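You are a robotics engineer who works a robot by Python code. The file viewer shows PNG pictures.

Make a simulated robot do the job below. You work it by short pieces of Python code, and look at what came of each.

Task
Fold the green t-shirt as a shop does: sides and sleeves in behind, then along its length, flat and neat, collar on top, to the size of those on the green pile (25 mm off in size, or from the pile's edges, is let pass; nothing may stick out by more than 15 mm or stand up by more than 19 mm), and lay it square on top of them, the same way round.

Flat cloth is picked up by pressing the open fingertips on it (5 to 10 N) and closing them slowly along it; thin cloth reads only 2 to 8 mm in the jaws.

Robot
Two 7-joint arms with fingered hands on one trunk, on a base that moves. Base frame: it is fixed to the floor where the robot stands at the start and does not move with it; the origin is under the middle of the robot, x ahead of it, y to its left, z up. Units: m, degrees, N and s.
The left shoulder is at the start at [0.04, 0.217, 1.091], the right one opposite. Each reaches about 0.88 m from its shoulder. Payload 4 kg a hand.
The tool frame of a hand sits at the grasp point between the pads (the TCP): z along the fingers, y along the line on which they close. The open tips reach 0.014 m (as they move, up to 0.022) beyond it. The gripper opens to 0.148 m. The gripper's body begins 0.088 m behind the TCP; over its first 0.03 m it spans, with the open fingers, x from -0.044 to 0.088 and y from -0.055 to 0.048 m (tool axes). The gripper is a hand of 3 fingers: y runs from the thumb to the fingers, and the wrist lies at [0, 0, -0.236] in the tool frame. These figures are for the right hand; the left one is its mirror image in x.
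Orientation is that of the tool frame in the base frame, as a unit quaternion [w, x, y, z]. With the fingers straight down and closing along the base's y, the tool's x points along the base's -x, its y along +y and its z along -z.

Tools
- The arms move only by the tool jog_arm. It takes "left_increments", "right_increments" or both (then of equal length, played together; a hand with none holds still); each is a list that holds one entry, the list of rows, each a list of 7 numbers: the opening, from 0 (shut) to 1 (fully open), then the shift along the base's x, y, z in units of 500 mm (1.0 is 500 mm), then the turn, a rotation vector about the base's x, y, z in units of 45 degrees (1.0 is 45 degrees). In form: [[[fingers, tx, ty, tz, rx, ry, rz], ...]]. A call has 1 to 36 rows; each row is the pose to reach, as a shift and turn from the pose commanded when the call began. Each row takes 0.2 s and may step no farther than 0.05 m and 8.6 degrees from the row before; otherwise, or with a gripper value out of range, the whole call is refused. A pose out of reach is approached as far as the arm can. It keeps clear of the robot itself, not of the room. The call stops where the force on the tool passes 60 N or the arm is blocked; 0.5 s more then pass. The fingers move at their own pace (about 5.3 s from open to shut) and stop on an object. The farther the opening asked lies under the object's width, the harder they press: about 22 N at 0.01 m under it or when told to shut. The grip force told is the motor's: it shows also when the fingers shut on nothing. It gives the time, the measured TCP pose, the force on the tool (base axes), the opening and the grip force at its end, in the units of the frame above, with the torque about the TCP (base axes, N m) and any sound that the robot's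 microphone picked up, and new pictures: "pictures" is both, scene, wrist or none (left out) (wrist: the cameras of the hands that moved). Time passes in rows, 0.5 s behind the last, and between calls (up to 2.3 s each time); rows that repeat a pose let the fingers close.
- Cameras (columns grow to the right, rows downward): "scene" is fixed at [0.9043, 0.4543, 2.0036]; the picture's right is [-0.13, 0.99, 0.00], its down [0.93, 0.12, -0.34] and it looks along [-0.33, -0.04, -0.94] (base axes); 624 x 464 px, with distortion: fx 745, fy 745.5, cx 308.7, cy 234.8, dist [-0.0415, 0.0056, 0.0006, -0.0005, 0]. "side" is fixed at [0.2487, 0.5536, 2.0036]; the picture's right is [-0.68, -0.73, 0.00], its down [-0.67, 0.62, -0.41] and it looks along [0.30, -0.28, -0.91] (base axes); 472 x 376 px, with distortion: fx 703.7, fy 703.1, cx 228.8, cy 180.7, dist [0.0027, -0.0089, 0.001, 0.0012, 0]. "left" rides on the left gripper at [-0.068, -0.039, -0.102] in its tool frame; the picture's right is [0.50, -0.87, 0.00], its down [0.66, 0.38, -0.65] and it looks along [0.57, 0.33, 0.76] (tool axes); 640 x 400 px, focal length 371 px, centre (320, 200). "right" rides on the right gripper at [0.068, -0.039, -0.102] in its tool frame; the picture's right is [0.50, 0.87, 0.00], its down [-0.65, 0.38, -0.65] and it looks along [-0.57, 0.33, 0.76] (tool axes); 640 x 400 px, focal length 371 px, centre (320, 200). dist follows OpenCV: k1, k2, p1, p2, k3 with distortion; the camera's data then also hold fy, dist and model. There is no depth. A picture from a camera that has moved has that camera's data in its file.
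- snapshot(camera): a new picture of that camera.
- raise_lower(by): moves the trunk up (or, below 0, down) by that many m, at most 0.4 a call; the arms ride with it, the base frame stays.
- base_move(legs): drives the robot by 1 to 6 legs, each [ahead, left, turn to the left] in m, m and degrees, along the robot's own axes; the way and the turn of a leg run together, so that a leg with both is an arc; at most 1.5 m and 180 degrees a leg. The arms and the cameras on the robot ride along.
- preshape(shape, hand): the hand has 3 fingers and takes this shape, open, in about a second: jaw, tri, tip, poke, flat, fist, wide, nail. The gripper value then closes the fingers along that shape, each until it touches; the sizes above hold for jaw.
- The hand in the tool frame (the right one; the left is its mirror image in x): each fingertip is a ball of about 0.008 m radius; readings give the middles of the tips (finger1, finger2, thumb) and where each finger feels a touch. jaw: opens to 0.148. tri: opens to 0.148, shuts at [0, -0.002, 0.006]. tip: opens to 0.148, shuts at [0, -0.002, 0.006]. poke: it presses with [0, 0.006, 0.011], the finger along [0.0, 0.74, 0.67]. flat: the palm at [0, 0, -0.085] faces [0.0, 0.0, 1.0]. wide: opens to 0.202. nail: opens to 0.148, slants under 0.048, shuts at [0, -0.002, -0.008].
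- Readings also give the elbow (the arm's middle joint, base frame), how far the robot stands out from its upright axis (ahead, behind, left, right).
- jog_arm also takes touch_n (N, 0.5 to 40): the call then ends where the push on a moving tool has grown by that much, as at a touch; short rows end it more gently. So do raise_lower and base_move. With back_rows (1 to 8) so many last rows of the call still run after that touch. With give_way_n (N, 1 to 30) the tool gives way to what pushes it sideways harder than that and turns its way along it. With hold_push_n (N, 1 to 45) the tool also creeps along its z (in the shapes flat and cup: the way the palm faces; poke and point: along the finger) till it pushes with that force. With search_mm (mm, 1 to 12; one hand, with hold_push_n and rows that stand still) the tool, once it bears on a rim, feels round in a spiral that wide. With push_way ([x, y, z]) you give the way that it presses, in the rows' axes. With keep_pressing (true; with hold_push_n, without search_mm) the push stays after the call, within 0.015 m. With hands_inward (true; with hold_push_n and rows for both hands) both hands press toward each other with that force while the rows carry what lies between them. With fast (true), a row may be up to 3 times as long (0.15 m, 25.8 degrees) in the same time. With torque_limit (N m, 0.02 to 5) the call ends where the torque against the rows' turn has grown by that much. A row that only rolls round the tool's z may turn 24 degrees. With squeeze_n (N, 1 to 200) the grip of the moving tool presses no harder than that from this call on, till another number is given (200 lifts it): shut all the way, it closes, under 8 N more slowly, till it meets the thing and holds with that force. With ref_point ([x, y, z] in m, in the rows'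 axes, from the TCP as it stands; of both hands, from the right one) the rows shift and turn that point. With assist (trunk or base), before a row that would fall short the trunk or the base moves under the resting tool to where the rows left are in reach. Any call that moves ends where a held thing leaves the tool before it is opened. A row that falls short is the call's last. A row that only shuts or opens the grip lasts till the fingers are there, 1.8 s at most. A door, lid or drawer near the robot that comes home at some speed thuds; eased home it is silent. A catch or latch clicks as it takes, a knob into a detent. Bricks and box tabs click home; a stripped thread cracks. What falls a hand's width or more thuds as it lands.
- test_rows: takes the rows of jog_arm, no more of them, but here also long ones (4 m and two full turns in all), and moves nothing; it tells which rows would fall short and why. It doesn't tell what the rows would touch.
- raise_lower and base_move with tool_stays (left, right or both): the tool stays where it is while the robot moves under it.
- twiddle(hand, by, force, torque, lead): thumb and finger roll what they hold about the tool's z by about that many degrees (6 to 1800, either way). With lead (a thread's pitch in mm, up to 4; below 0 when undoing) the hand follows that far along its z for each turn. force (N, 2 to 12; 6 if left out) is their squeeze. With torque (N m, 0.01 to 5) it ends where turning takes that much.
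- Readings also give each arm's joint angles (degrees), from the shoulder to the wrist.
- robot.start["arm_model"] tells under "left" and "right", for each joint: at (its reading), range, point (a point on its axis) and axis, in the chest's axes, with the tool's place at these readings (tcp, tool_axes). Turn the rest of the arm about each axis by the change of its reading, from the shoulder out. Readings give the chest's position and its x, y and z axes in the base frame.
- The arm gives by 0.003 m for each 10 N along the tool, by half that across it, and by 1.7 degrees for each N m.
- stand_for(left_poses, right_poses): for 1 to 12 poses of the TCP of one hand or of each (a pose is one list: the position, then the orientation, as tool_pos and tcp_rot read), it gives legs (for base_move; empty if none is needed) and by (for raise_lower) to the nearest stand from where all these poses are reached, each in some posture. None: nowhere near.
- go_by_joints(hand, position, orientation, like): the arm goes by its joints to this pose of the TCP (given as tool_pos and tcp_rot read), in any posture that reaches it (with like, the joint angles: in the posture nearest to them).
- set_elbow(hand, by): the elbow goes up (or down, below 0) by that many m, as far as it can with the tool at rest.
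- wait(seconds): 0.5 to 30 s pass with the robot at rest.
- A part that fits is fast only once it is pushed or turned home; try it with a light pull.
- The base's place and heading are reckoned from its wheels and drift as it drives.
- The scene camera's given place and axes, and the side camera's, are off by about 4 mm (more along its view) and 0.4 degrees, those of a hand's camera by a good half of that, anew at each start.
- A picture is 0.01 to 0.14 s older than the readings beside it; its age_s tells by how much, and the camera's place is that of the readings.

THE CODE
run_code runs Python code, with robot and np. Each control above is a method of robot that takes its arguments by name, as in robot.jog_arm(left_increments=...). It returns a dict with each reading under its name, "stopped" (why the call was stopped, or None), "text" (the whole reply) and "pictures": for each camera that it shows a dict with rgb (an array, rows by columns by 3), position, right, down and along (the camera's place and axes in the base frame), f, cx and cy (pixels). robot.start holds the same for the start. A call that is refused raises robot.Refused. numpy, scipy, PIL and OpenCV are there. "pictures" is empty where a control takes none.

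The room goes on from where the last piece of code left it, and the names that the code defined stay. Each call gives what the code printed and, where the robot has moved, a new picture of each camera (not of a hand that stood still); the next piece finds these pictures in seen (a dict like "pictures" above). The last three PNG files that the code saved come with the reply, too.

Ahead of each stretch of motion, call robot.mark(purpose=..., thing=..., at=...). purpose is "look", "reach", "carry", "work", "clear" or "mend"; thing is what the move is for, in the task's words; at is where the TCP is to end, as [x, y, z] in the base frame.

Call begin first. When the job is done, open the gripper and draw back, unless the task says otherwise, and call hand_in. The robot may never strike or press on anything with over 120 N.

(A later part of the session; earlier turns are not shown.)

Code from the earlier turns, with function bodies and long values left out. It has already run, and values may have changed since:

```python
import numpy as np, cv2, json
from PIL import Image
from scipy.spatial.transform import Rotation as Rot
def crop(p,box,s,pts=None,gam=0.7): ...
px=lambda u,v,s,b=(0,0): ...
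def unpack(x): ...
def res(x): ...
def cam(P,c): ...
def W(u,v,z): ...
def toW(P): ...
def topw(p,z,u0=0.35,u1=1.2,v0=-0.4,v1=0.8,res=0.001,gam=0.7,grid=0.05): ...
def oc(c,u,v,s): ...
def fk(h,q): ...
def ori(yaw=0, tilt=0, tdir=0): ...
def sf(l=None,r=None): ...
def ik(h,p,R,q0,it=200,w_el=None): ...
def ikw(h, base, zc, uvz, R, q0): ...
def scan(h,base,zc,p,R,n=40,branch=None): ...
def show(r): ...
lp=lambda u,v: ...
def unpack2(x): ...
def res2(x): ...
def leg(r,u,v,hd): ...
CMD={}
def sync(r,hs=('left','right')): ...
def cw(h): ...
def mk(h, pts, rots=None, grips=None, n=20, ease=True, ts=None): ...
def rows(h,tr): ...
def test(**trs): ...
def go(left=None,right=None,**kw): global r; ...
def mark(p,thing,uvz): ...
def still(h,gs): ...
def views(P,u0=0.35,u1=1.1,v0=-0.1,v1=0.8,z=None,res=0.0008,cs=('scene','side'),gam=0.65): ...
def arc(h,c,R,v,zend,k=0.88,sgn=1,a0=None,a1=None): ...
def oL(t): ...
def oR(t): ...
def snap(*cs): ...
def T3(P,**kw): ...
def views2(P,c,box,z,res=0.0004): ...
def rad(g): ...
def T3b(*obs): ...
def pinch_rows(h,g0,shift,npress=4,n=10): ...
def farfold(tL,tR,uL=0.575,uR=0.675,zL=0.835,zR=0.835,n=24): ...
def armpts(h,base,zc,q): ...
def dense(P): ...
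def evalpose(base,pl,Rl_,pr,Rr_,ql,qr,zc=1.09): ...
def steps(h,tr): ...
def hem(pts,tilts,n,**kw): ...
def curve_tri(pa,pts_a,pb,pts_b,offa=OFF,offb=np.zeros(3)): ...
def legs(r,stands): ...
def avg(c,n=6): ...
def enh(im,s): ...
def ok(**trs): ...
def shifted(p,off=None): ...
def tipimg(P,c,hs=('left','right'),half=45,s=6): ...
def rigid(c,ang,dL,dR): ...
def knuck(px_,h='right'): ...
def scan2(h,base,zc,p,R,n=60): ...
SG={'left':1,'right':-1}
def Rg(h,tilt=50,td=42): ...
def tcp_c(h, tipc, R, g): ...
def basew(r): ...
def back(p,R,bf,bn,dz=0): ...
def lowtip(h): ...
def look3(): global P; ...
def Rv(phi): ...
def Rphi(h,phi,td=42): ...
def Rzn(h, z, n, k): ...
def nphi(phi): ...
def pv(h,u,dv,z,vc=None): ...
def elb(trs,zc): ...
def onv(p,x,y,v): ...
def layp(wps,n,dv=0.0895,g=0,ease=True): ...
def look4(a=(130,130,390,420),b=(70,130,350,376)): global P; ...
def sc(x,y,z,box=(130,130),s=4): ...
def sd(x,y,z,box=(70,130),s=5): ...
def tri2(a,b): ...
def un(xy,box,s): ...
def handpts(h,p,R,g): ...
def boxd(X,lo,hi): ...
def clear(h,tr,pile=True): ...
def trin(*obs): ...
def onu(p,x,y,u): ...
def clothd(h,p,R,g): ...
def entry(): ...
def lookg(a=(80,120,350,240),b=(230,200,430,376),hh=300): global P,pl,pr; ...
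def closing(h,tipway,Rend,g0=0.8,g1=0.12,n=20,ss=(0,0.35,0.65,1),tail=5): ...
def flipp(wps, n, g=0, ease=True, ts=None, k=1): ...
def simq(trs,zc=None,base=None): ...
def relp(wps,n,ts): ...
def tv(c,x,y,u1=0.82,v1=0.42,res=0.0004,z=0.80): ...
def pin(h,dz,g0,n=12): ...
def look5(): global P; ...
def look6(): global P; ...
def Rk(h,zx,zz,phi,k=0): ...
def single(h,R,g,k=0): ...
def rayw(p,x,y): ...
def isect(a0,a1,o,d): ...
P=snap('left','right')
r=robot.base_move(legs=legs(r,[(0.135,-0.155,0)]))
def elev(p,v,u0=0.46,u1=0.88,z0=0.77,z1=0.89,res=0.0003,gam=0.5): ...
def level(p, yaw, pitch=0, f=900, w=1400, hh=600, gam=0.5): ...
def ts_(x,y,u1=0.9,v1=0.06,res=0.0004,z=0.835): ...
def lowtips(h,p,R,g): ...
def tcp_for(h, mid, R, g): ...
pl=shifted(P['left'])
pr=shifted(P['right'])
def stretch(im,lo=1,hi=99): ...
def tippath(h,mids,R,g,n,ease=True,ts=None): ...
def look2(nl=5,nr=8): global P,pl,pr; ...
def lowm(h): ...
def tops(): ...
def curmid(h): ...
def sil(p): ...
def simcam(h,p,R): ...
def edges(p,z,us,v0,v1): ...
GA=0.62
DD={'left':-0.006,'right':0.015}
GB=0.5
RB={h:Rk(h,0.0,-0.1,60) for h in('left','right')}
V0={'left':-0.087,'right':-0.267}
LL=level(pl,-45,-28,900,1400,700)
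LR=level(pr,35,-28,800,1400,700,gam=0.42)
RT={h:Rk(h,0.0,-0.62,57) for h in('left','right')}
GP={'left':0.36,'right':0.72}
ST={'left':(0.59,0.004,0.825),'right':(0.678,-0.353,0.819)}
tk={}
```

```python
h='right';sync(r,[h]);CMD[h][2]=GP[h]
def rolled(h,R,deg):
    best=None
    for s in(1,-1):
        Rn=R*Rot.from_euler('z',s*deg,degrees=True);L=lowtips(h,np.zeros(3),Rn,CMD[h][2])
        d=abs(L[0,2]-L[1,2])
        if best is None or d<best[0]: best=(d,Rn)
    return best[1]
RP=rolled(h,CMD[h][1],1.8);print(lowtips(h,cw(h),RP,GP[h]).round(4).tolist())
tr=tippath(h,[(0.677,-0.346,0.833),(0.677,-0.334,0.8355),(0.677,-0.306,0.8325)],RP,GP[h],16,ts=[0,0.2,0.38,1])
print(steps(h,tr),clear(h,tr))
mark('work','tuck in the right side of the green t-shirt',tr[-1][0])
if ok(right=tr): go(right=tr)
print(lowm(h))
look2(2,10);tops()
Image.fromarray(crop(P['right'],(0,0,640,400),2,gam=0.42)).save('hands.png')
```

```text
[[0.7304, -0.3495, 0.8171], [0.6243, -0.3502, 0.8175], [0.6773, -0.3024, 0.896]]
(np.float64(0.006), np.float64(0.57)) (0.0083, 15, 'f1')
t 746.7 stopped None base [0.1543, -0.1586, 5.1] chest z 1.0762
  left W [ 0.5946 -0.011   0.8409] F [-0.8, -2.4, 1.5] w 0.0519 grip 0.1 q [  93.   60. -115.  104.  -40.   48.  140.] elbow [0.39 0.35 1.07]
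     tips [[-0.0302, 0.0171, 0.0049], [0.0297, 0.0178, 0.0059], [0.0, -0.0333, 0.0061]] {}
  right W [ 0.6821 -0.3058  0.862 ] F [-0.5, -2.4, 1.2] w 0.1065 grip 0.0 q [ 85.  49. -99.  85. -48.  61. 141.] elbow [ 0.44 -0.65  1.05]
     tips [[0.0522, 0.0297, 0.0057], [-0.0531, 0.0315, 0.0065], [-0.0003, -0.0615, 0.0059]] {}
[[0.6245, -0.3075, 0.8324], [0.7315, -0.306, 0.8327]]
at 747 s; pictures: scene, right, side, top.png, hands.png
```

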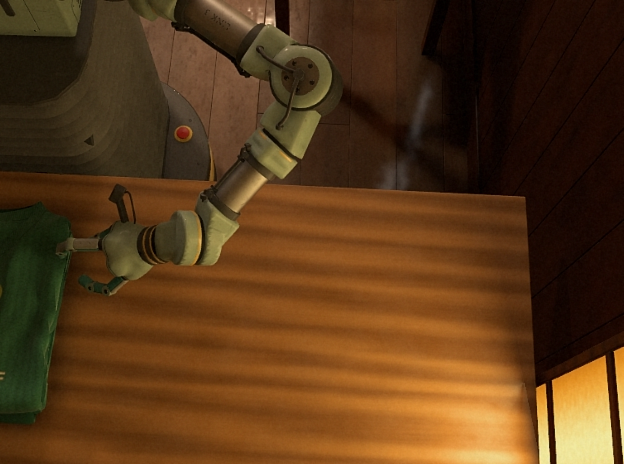

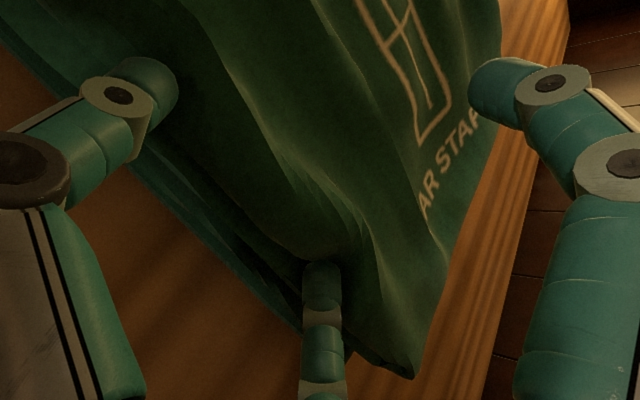

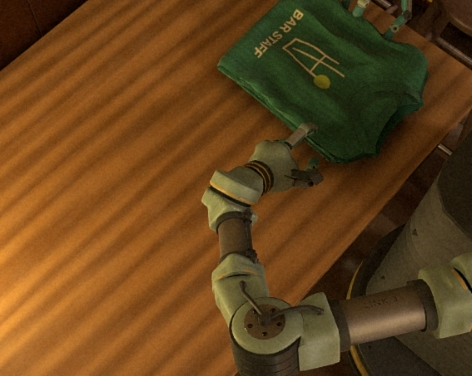

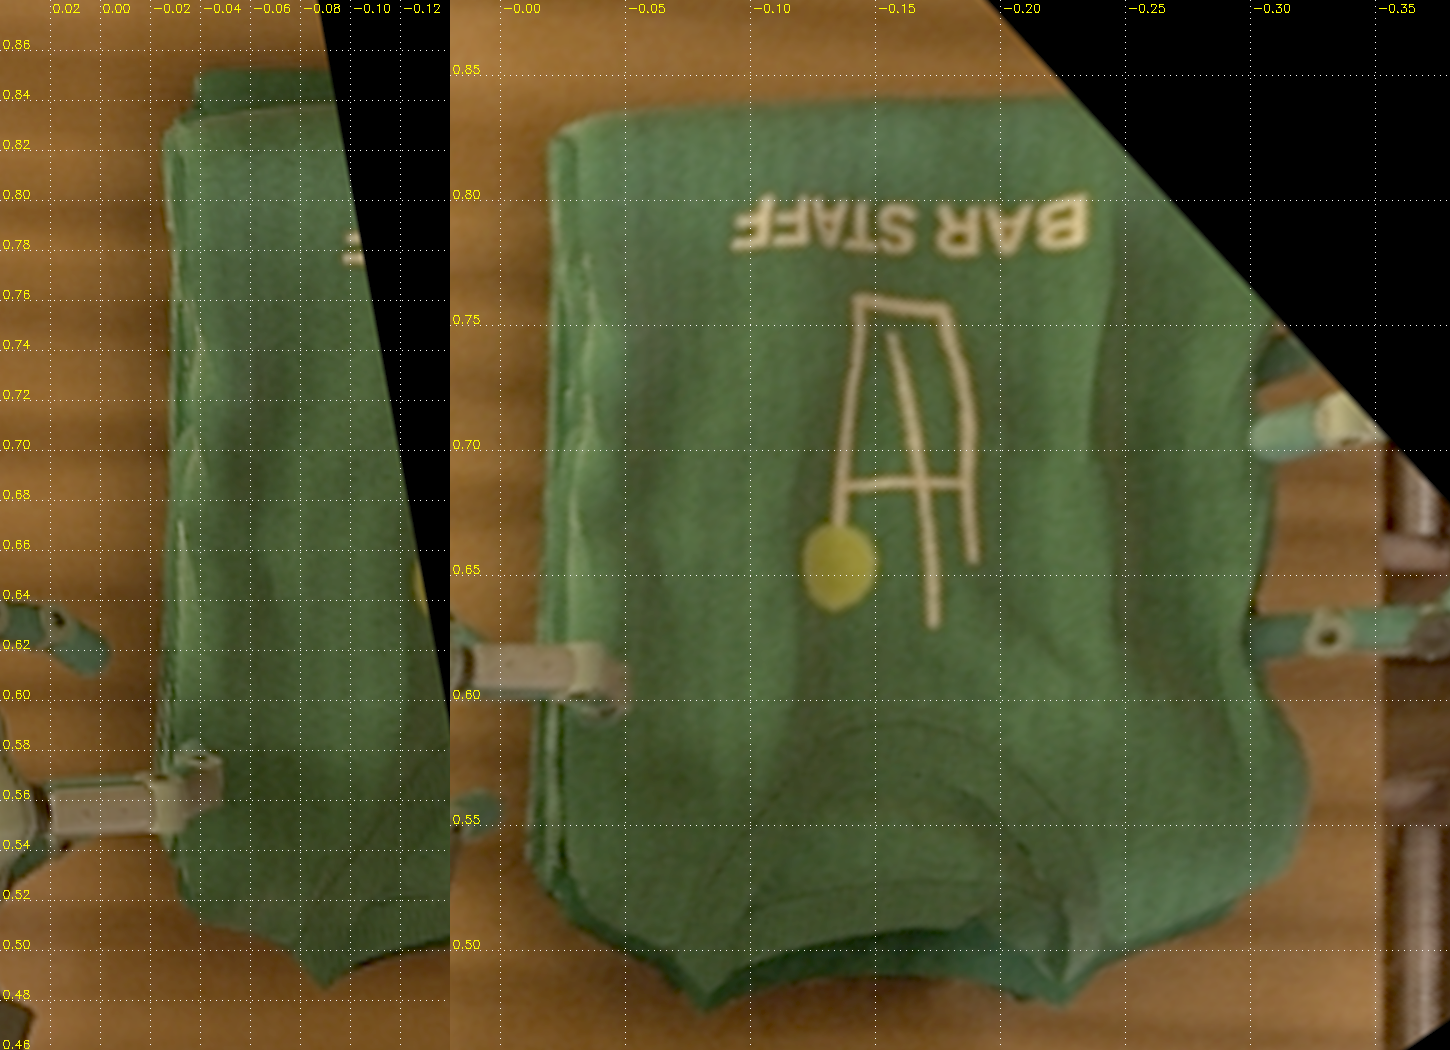

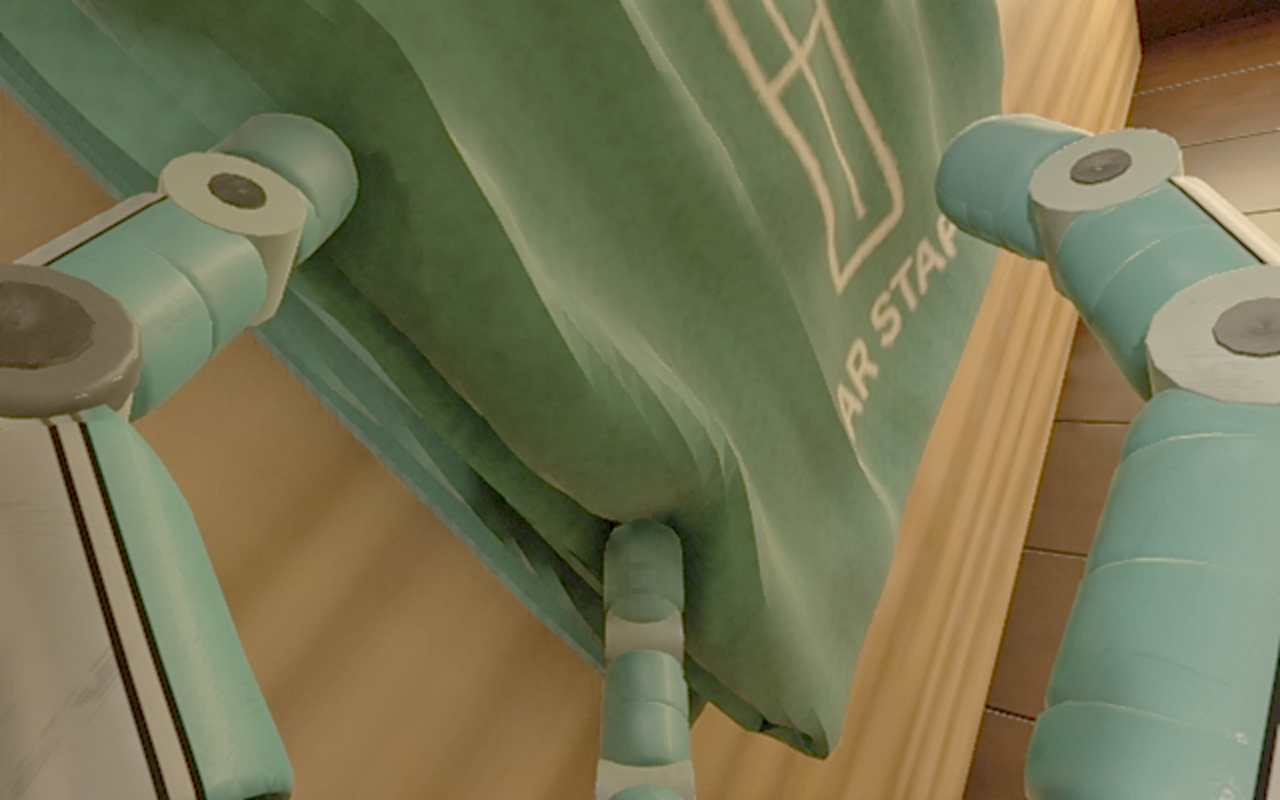

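```python
h='right'
tr=tippath(h,[(0.677,-0.314,0.842),(0.677,-0.335,0.842),(0.677,-0.35,0.828)],RP,GP[h],12,ts=[0,0.3,0.7,1])
if ok(right=tr): go(right=tr)
print(lowm(h))
look2(2,12);tops();print(toW(pr['position']))
Image.fromarray(crop(P['right'],(0,0,640,400),2,gam=0.42)).save('hands.png')
Image.fromarray(elev(pr,-0.32,0.56,0.86,0.79,0.89,0.00023,0.38)).save('e.png')
```

```text
t 749.7 stopped None base [0.1543, -0.1585, 5.1] chest z 1.0762
  left W [ 0.5946 -0.011   0.8409] F [-0.4, -2.3, 1.1] w 0.0519 grip 0.1 q [  93.   60. -115.  104.  -40.   48.  140.] elbow [0.39 0.35 1.07]
     tips [[-0.0302, 0.0171, 0.0049], [0.0297, 0.0178, 0.0059], [0.0, -0.0333, 0.0061]] {}
  right W [ 0.6822 -0.3491  0.8569] F [-1.5, -0.3, 0.2] w 0.1069 grip 0.1 q [ 84.  52. -98.  82. -49.  68. 134.] elbow [ 0.43 -0.66  1.05]
     tips [[0.0522, 0.0297, 0.0057], [-0.0531, 0.0315, 0.0065], [-0.0003, -0.0615, 0.0059]] {}
[[0.6247, -0.351, 0.8274], [0.7316, -0.3492, 0.8276]]
[ 0.6098 -0.4065  0.943 ]
at 750 s; pictures: scene, right, side, top.png, hands.png, e.png
```

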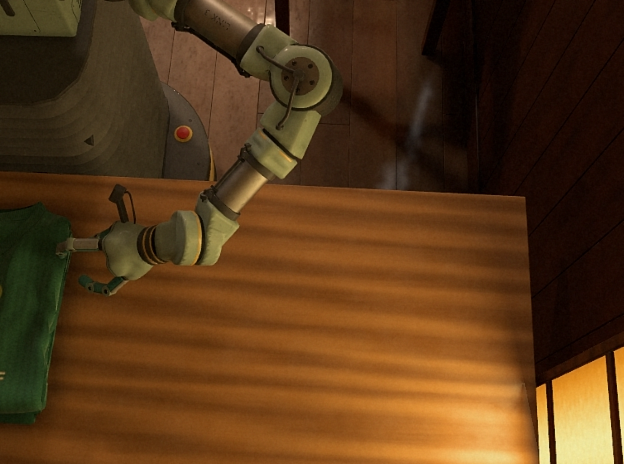

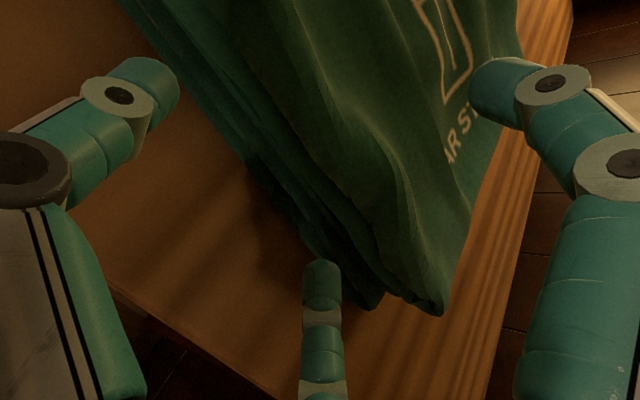

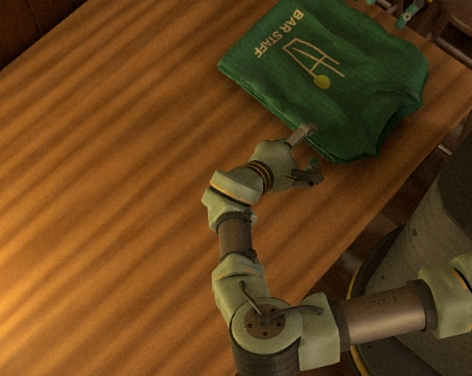

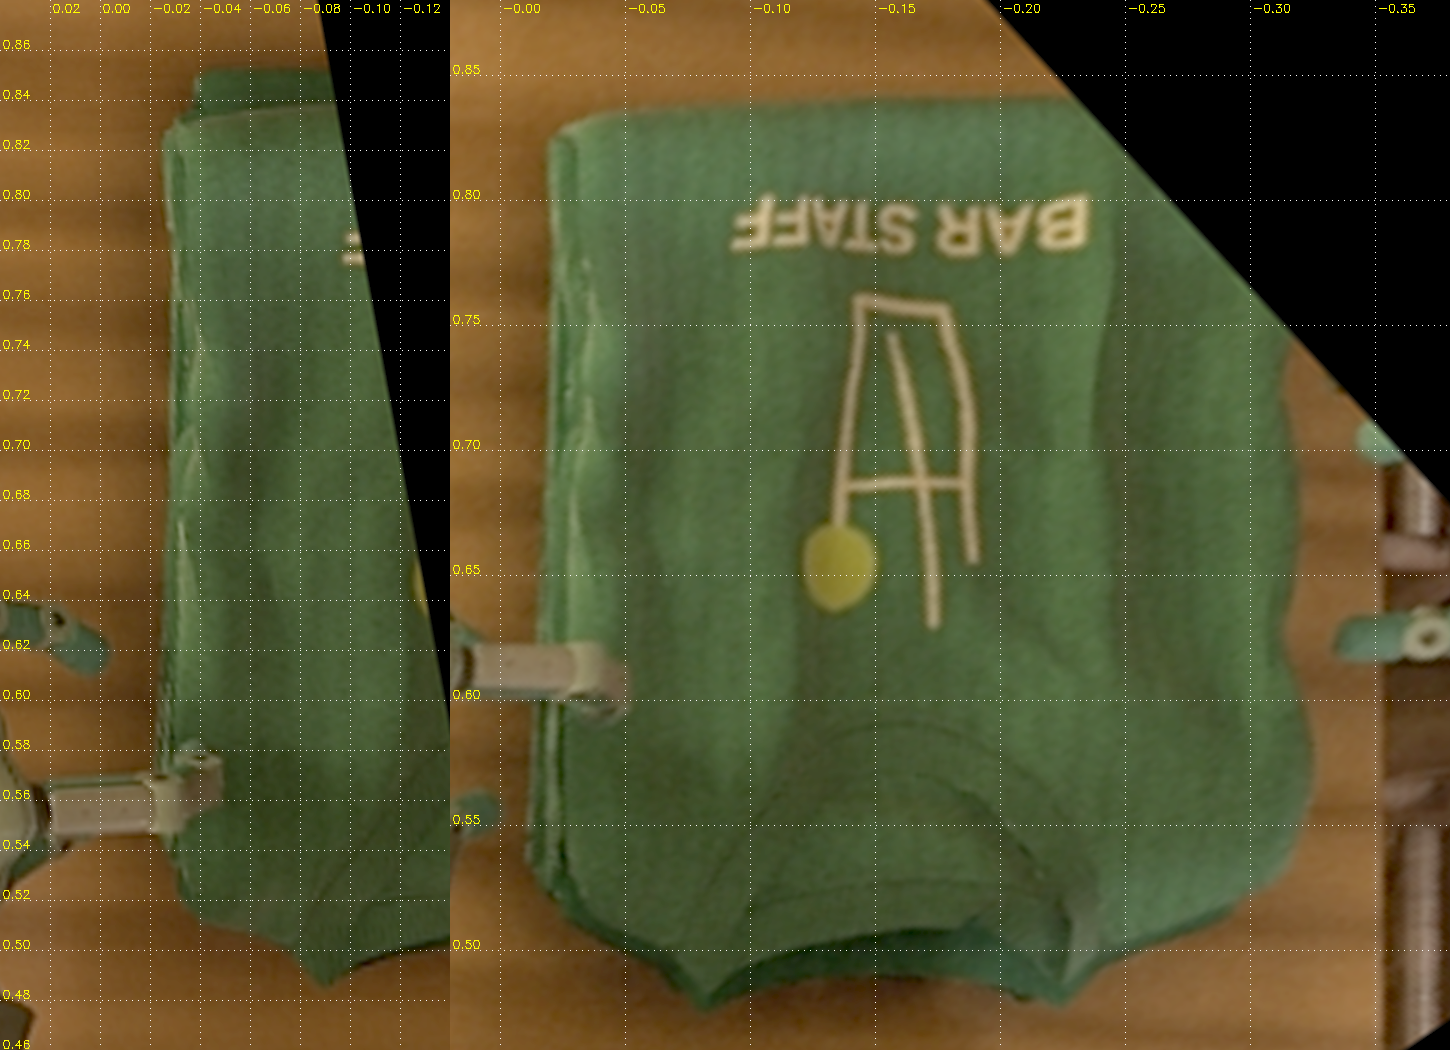

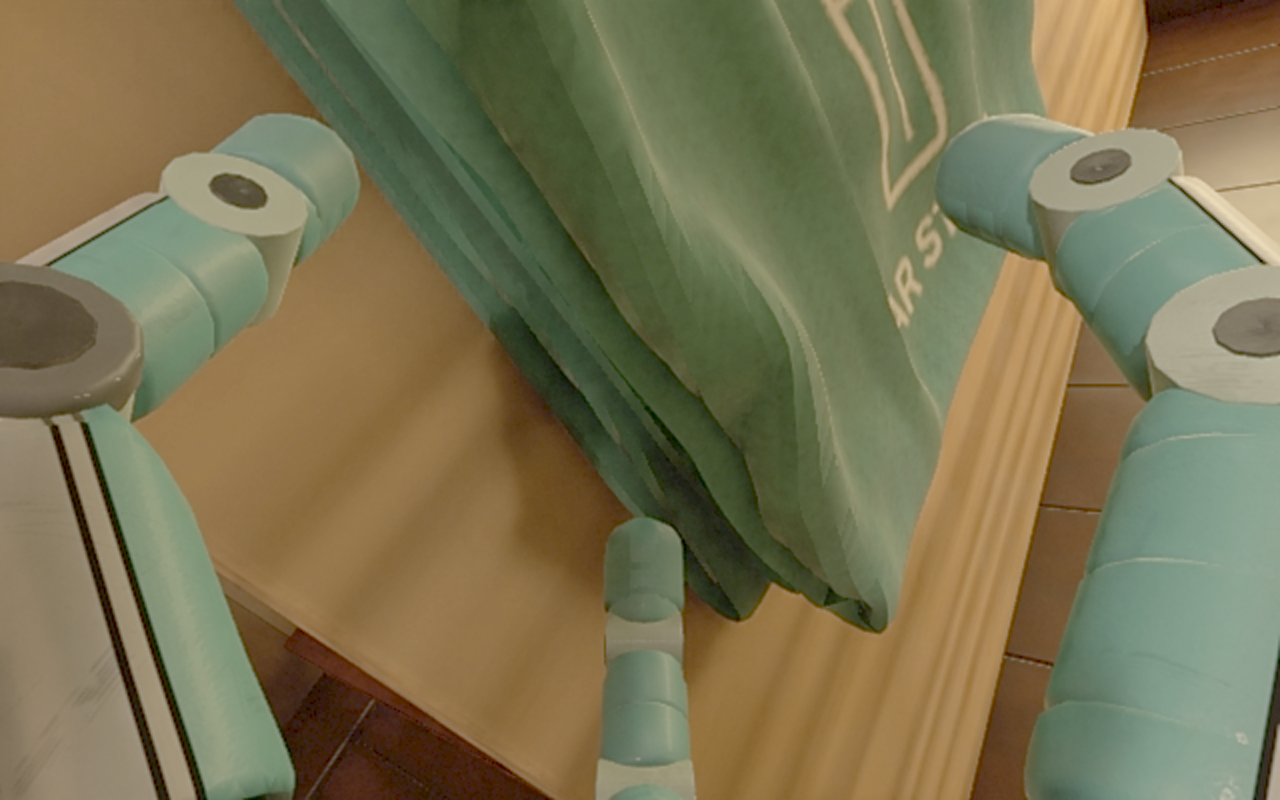

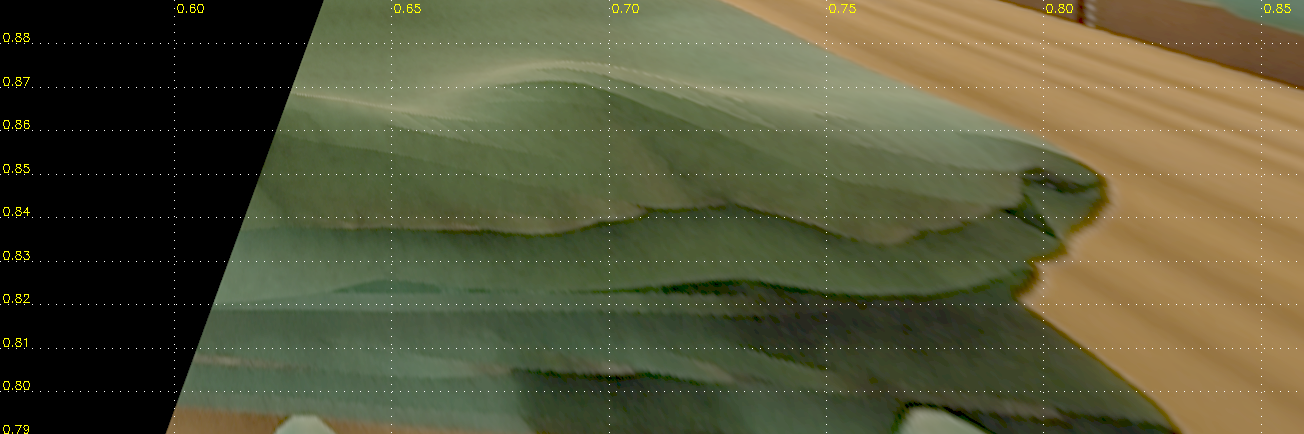

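```python
h='right'
tr=tippath(h,[(0.645,-0.349,0.834),(0.626,-0.342,0.837),(0.626,-0.33,0.8365),(0.626,-0.306,0.833)],RP,GP[h],20,ts=[0,0.22,0.42,0.55,1])
print(steps(h,tr),clear(h,tr),lowtips(h,*tr[-1]).round(4).tolist())
mark('work','tuck in the right side of the green t-shirt',tr[-1][0])
if ok(right=tr):
    go(right=tr);look2(1,6);A=crop(P['right'],(0,0,640,400),2,gam=0.42);B=topw(cam(P,'side'),0.835,0.46,0.88,-0.38,0.02,0.0005,0.6)
    tr=tippath(h,[(0.626,-0.314,0.842),(0.626,-0.333,0.845),(0.626,-0.35,0.85)],RP,GP[h],10,ts=[0,0.3,0.7,1])
    if ok(right=tr): go(right=tr)
look2(2,12);print(toW(pr['position']))
Image.fromarray(np.hstack([B,topw(cam(P,'side'),0.835,0.46,0.88,-0.38,0.02,0.0005,0.6)])).save('top.png')
Image.fromarray(np.vstack([A,crop(P['right'],(0,0,640,400),2,gam=0.42)])).save('hands.png')
Image.fromarray(elev(pr,-0.32,0.53,0.86,0.79,0.89,0.00025,0.38)).save('e.png')
```

```text
(np.float64(0.0079), np.float64(0.0)) (0.0088, 19, 'f1') [[0.6791, -0.3056, 0.8328], [0.5729, -0.3064, 0.8332], [0.626, -0.2586, 0.9117]]
t 753.9 stopped None base [0.1543, -0.1585, 5.1] chest z 1.0762
  left W [ 0.5946 -0.0109  0.8409] F [-0.2, -2.1, 1.6] w 0.0519 grip 0.1 q [  93.   60. -115.  104.  -40.   48.  140.] elbow [0.39 0.35 1.07]
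     tips [[-0.0302, 0.0171, 0.0049], [0.0297, 0.0178, 0.0059], [0.0, -0.0333, 0.0061]] {}
  right W [ 0.6307 -0.3054  0.8628] F [-1.0, -0.8, 1.2] w 0.1065 grip 0.0 q [  85.   56. -100.   99.  -50.   54.  148.] elbow [ 0.41 -0.67  1.05]
     tips [[0.0522, 0.0297, 0.0057], [-0.0531, 0.0315, 0.0065], [-0.0003, -0.0615, 0.0059]] {}
t 756.6 stopped None base [0.1543, -0.1585, 5.1] chest z 1.0762
  left W [ 0.5947 -0.011   0.8409] F [-0.3, -1.8, 1.5] w 0.0519 grip 0.1 q [  93.   60. -115.  104.  -40.   48.  140.] elbow [0.39 0.35 1.07]
     tips [[-0.0302, 0.0171, 0.0049], [0.0297, 0.0178, 0.0059], [0.0, -0.0333, 0.0061]] {}
  right W [ 0.631  -0.3493  0.8795] F [-1.3, -0.2, -0.8] w 0.1072 grip 0.1 q [ 87.  60. -99.  96. -50.  62. 143.] elbow [ 0.39 -0.69  1.06]
     tips [[0.0522, 0.0297, 0.0057], [-0.0542, 0.0313, 0.0056], [0.0002, -0.0607, 0.0057]] {}
[ 0.5586 -0.4067  0.9656]
at 757 s; pictures: scene, right, side, top.png, hands.png, e.png
```

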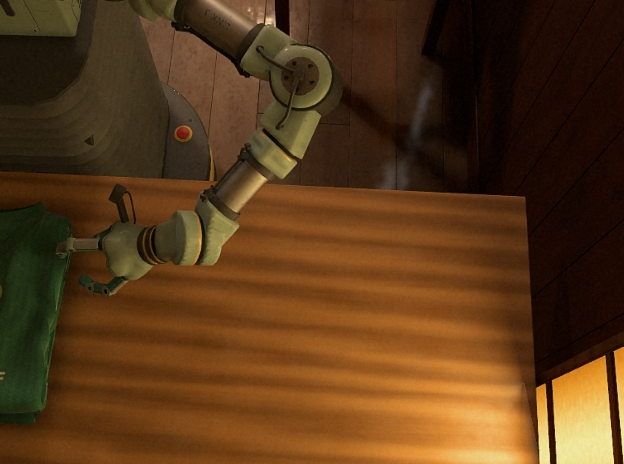

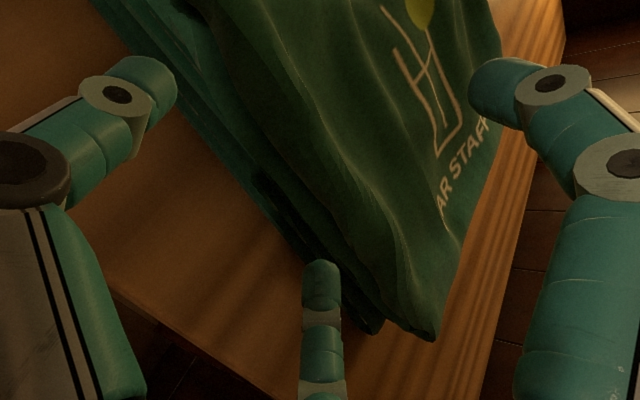

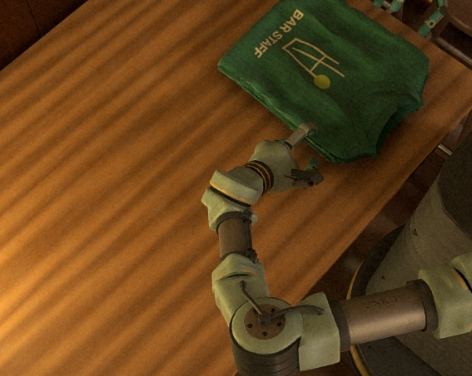

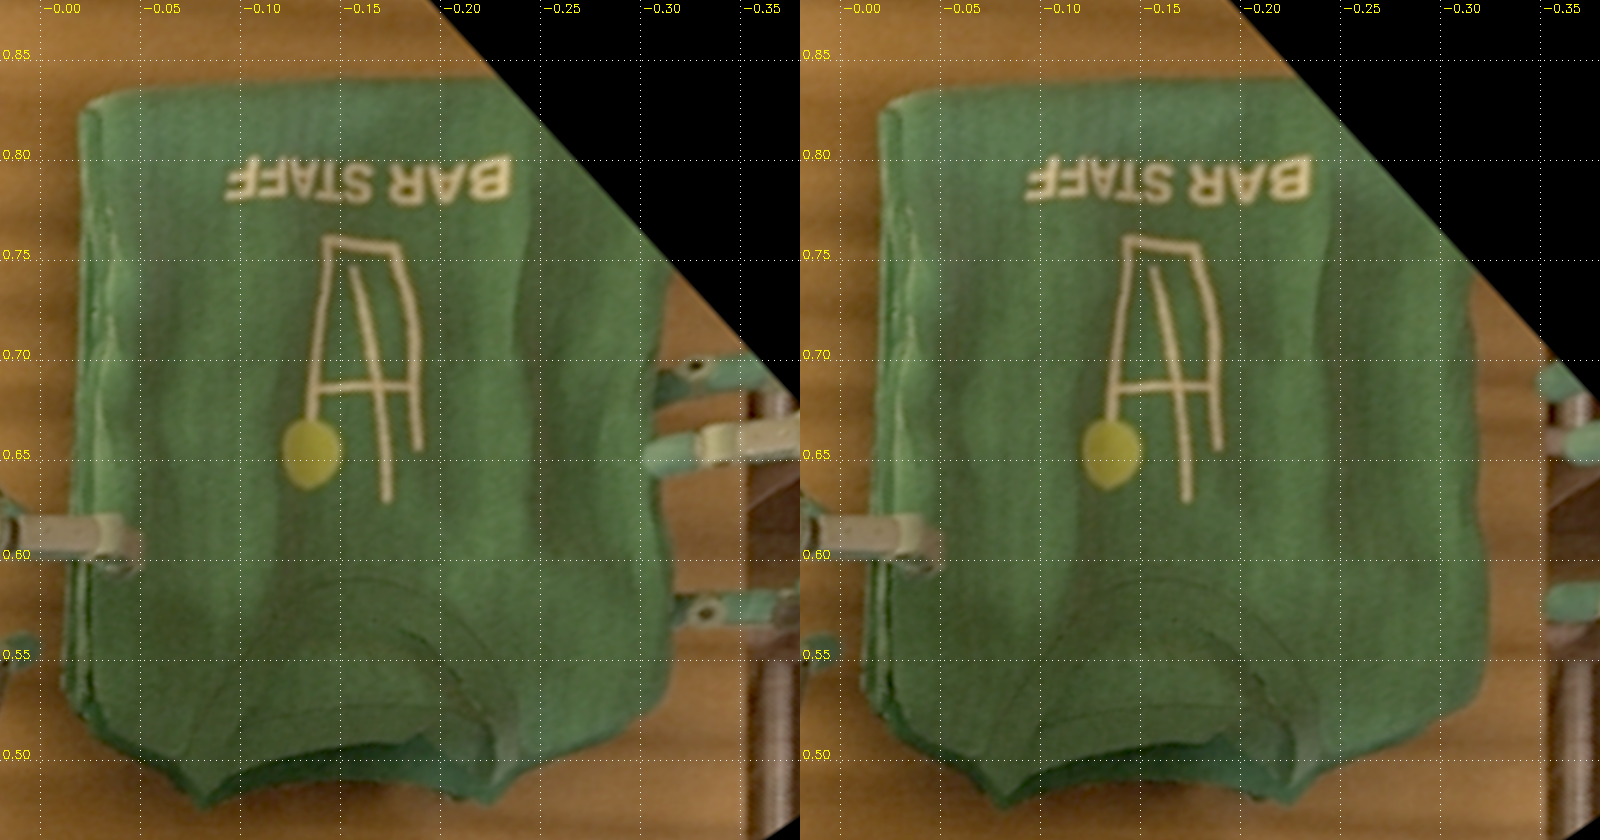

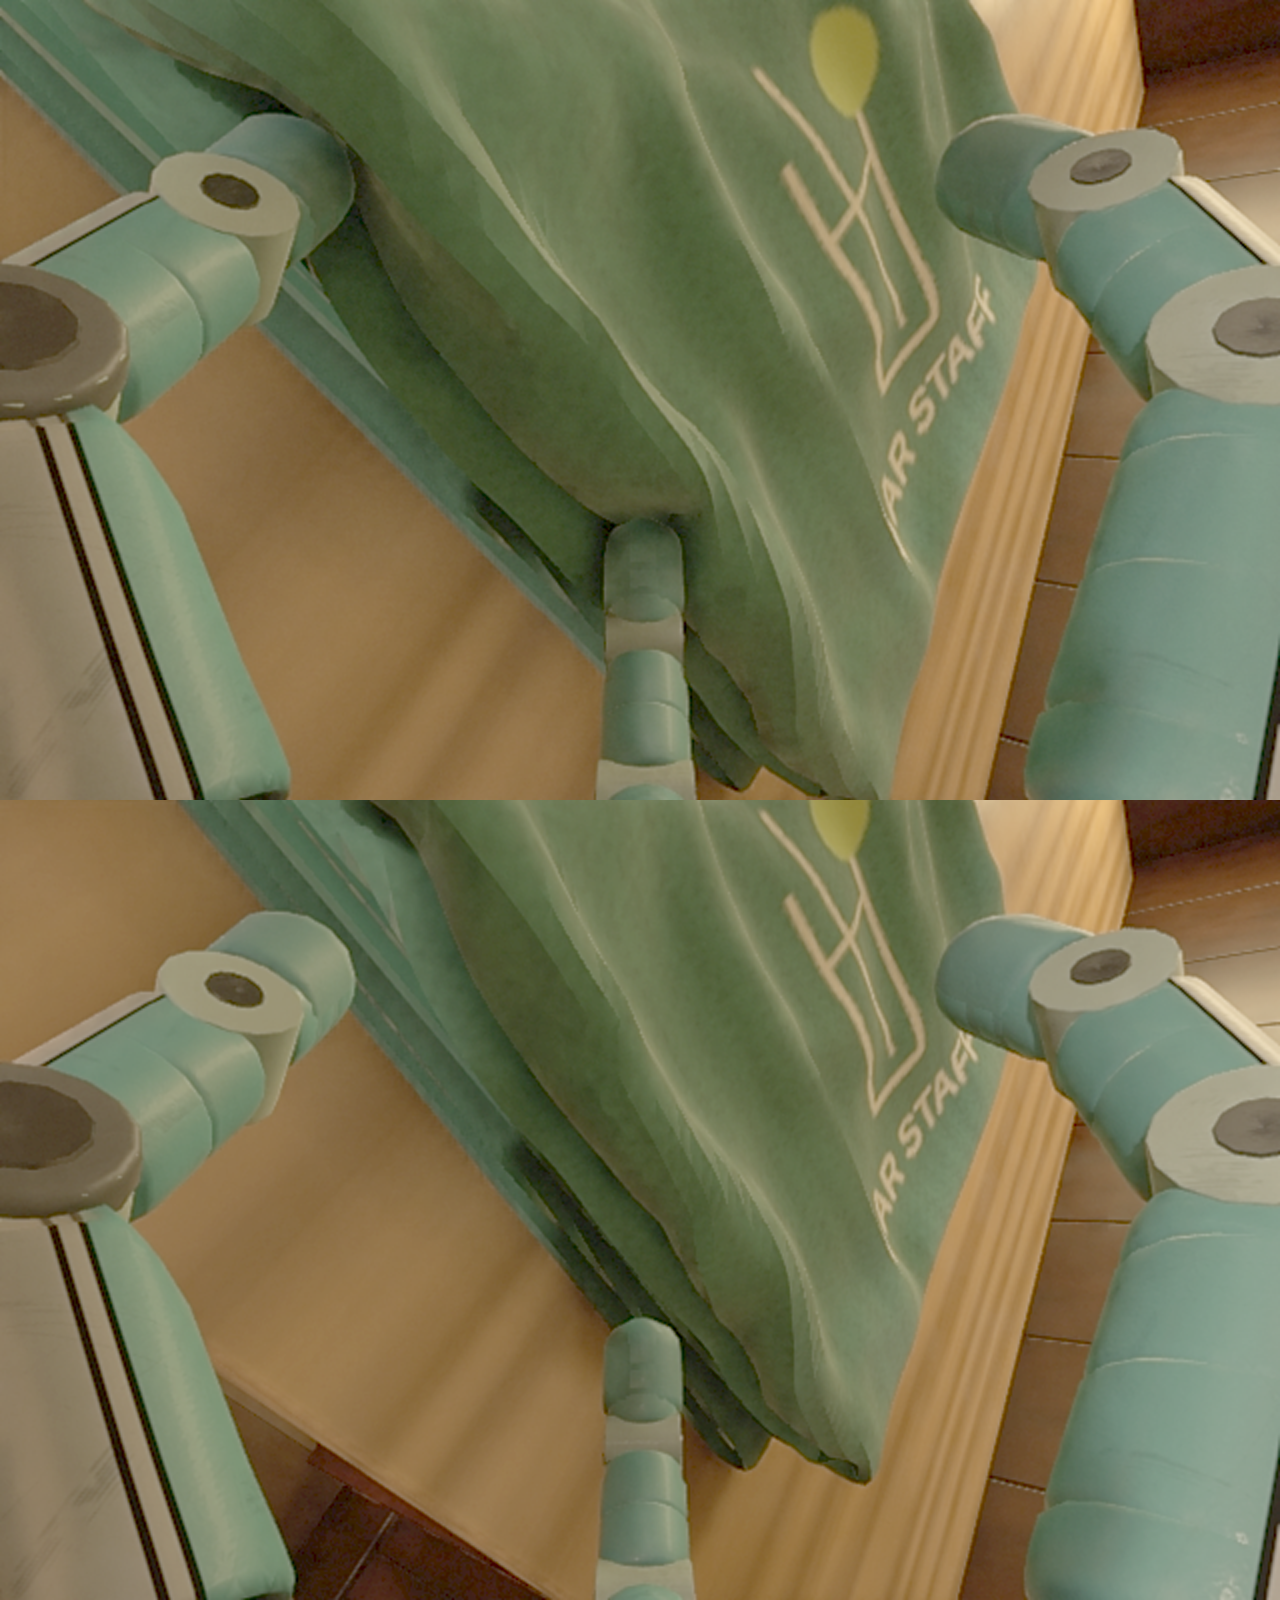

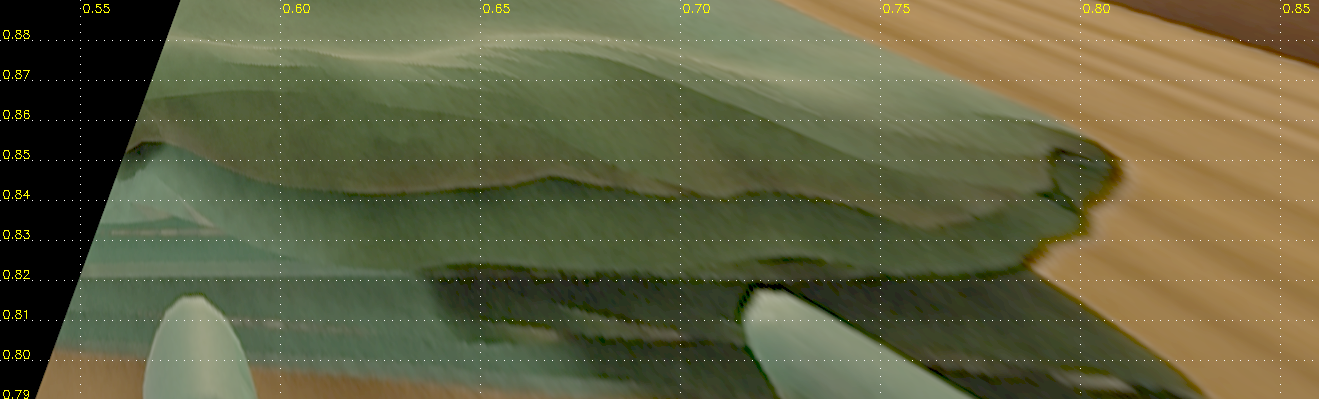

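```python
sync(r)
CMD['left'][2]=GP['left'];CMD['right'][2]=GP['right']
RQ={'left':Rk('left',0.03,-0.27,59.2),'right':Rk('right',0.03,-0.16,60)};GQ={'left':0.24,'right':0.3}
HV={'left':(0.728,-0.061,0.872),'right':(0.724,-0.263,0.88)}
tk={}
m=curmid('left');tk['left']=tippath('left',[m+[0.02,0.002,0.04],(0.68,-0.028,0.878),HV['left']],[Rk('left',0,-0.55,57.5),Rk('left',0.02,-0.38,58.5),RQ['left']],[0.32,0.27,GQ['left']],18)
m=curmid('right');tk['right']=tippath('right',[m+[0.02,0.004,0.026],(0.69,-0.305,0.886),HV['right']],[Rk('right',0,-0.5,57),Rk('right',0.02,-0.3,58.5),RQ['right']],[0.55,0.38,GQ['right']],18)
for h in tk: print(h,[lowtips(h,*t)[0].round(3).tolist() for t in tk[h][::2]],lowtips(h,*tk[h][-1]).round(4).tolist())
print([steps(h,tk[h]) for h in tk],[clear(h,tk[h]) for h in tk]);simq(tk)
mark('work','press the edges of the green t-shirt flat',tk['left'][-1][0]+[0,0.004,-0.035])
if ok(**tk):
    go(**tk)
    tk={'left':tippath('left',[(0.728,-0.061,0.86),(0.728,-0.056,0.846),(0.728,-0.056,0.831)],RQ['left'],GQ['left'],13,ease=False,ts=[0,0.25,0.62,1]),
        'right':tippath('right',[(0.724,-0.263,0.864),(0.724,-0.26,0.848),(0.724,-0.26,0.833)],RQ['right'],GQ['right'],13,ease=False,ts=[0,0.25,0.62,1])}
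    if ok(**tk): go(**tk,touch_n=14)
for h in tk: print(h,lowm(h))
look2(3,6);tops()
Image.fromarray(np.vstack([crop(P['left'],(0,0,640,400),2,gam=0.5),crop(P['right'],(0,0,640,400),2,gam=0.42)])).save('hands.png')
```

```text
left [[0.621, 0.003, 0.828], [0.626, 0.005, 0.844], [0.635, 0.005, 0.861], [0.651, 0.001, 0.869], [0.675, -0.011, 0.875], [0.65, -0.026, 0.878], [0.672, -0.038, 0.878], [0.69, -0.05, 0.875], [0.702, -0.059, 0.873]] [[0.7057, -0.0616, 0.8719], [0.7503, -0.0604, 0.8721], [0.7281, -0.0711, 0.9093]]
right [[0.681, -0.35, 0.854], [0.589, -0.349, 0.866], [0.606, -0.346, 0.876], [0.623, -0.337, 0.88], [0.643, -0.319, 0.884], [0.662, -0.302, 0.886], [0.676, -0.287, 0.885], [0.688, -0.274, 0.883], [0.748, -0.267, 0.881]] [[0.7501, -0.2638, 0.88], [0.6979, -0.2622, 0.88], [0.7243, -0.2559, 0.9247]]
[(np.float64(0.0149), np.float64(1.38)), (np.float64(0.0116), np.float64(1.79))] [(0.0313, 0, 'thumb'), (0.0432, 0, 'f1')]
left min [  81.   40. -115.   68.  -39.   49.  120.] max [  94.   60. -101.  103.  -26.   68.  139.] end [  81.   40. -101.   68.  -26.   68.  120.] err 0.0002 elbow v [0.267 0.357]
right min [ 73.  41. -98.  68. -50.  63. 122.] max [ 86.  59. -86.  94. -32.  70. 141.] end [ 73.  41. -86.  68. -32.  70. 122.] err 0.0002 elbow v [-0.678 -0.597]
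t 760.8 stopped None base [0.1543, -0.1585, 5.1] chest z 1.0762
  left W [ 0.7325 -0.0683  0.8859] F [-0.6, -2.6, 1.4] w 0.0367 grip 0.1 q [  82.   41. -100.   70.  -26.   67.  121.] elbow [0.47 0.26 1.03]
     tips [[-0.0232, 0.0128, 0.0067], [0.0233, 0.0124, 0.0058], [-0.0008, -0.0257, 0.0061]] {}
  right W [ 0.7282 -0.2759  0.8954] F [-1.7, -0.9, 0.5] w 0.0429 grip 0.1 q [ 73.  42. -86.  71. -32.  68. 124.] elbow [ 0.46 -0.61  1.  ]
     tips [[0.0263, 0.0148, 0.0065], [-0.0264, 0.0156, 0.0057], [-0.0004, -0.0304, 0.006]] {}
t 764.0 stopped None base [0.1543, -0.1585, 5.1] chest z 1.0763
  left W [ 0.7321 -0.0629  0.8497] F [-0.3, -0.9, 9.5] w 0.0339 grip 0.2 q [ 77.  40. -99.  65. -26.  69. 116.] elbow [0.48 0.25 1.01]
     tips [[-0.0232, 0.0128, 0.0067], [0.0206, 0.014, 0.0061], [-0.0009, -0.0247, 0.0063]] {}
  right W [ 0.7287 -0.2731  0.8553] F [-3.1, -2.0, 13.8] w 0.0437 grip 0.0 q [ 69.  40. -86.  66. -33.  70. 119.] elbow [ 0.47 -0.6   0.97]
     tips [[0.0263, 0.0148, 0.0065], [-0.0241, 0.0163, 0.0049], [-0.0004, -0.0304, 0.006]] {}
left [[0.706, -0.0572, 0.8367], [0.7502, -0.0559, 0.8379]]
right [[0.6982, -0.2593, 0.839], [0.7504, -0.2618, 0.8419]]
at 765 s; pictures: scene, right, left, side, top.png, hands.png
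```

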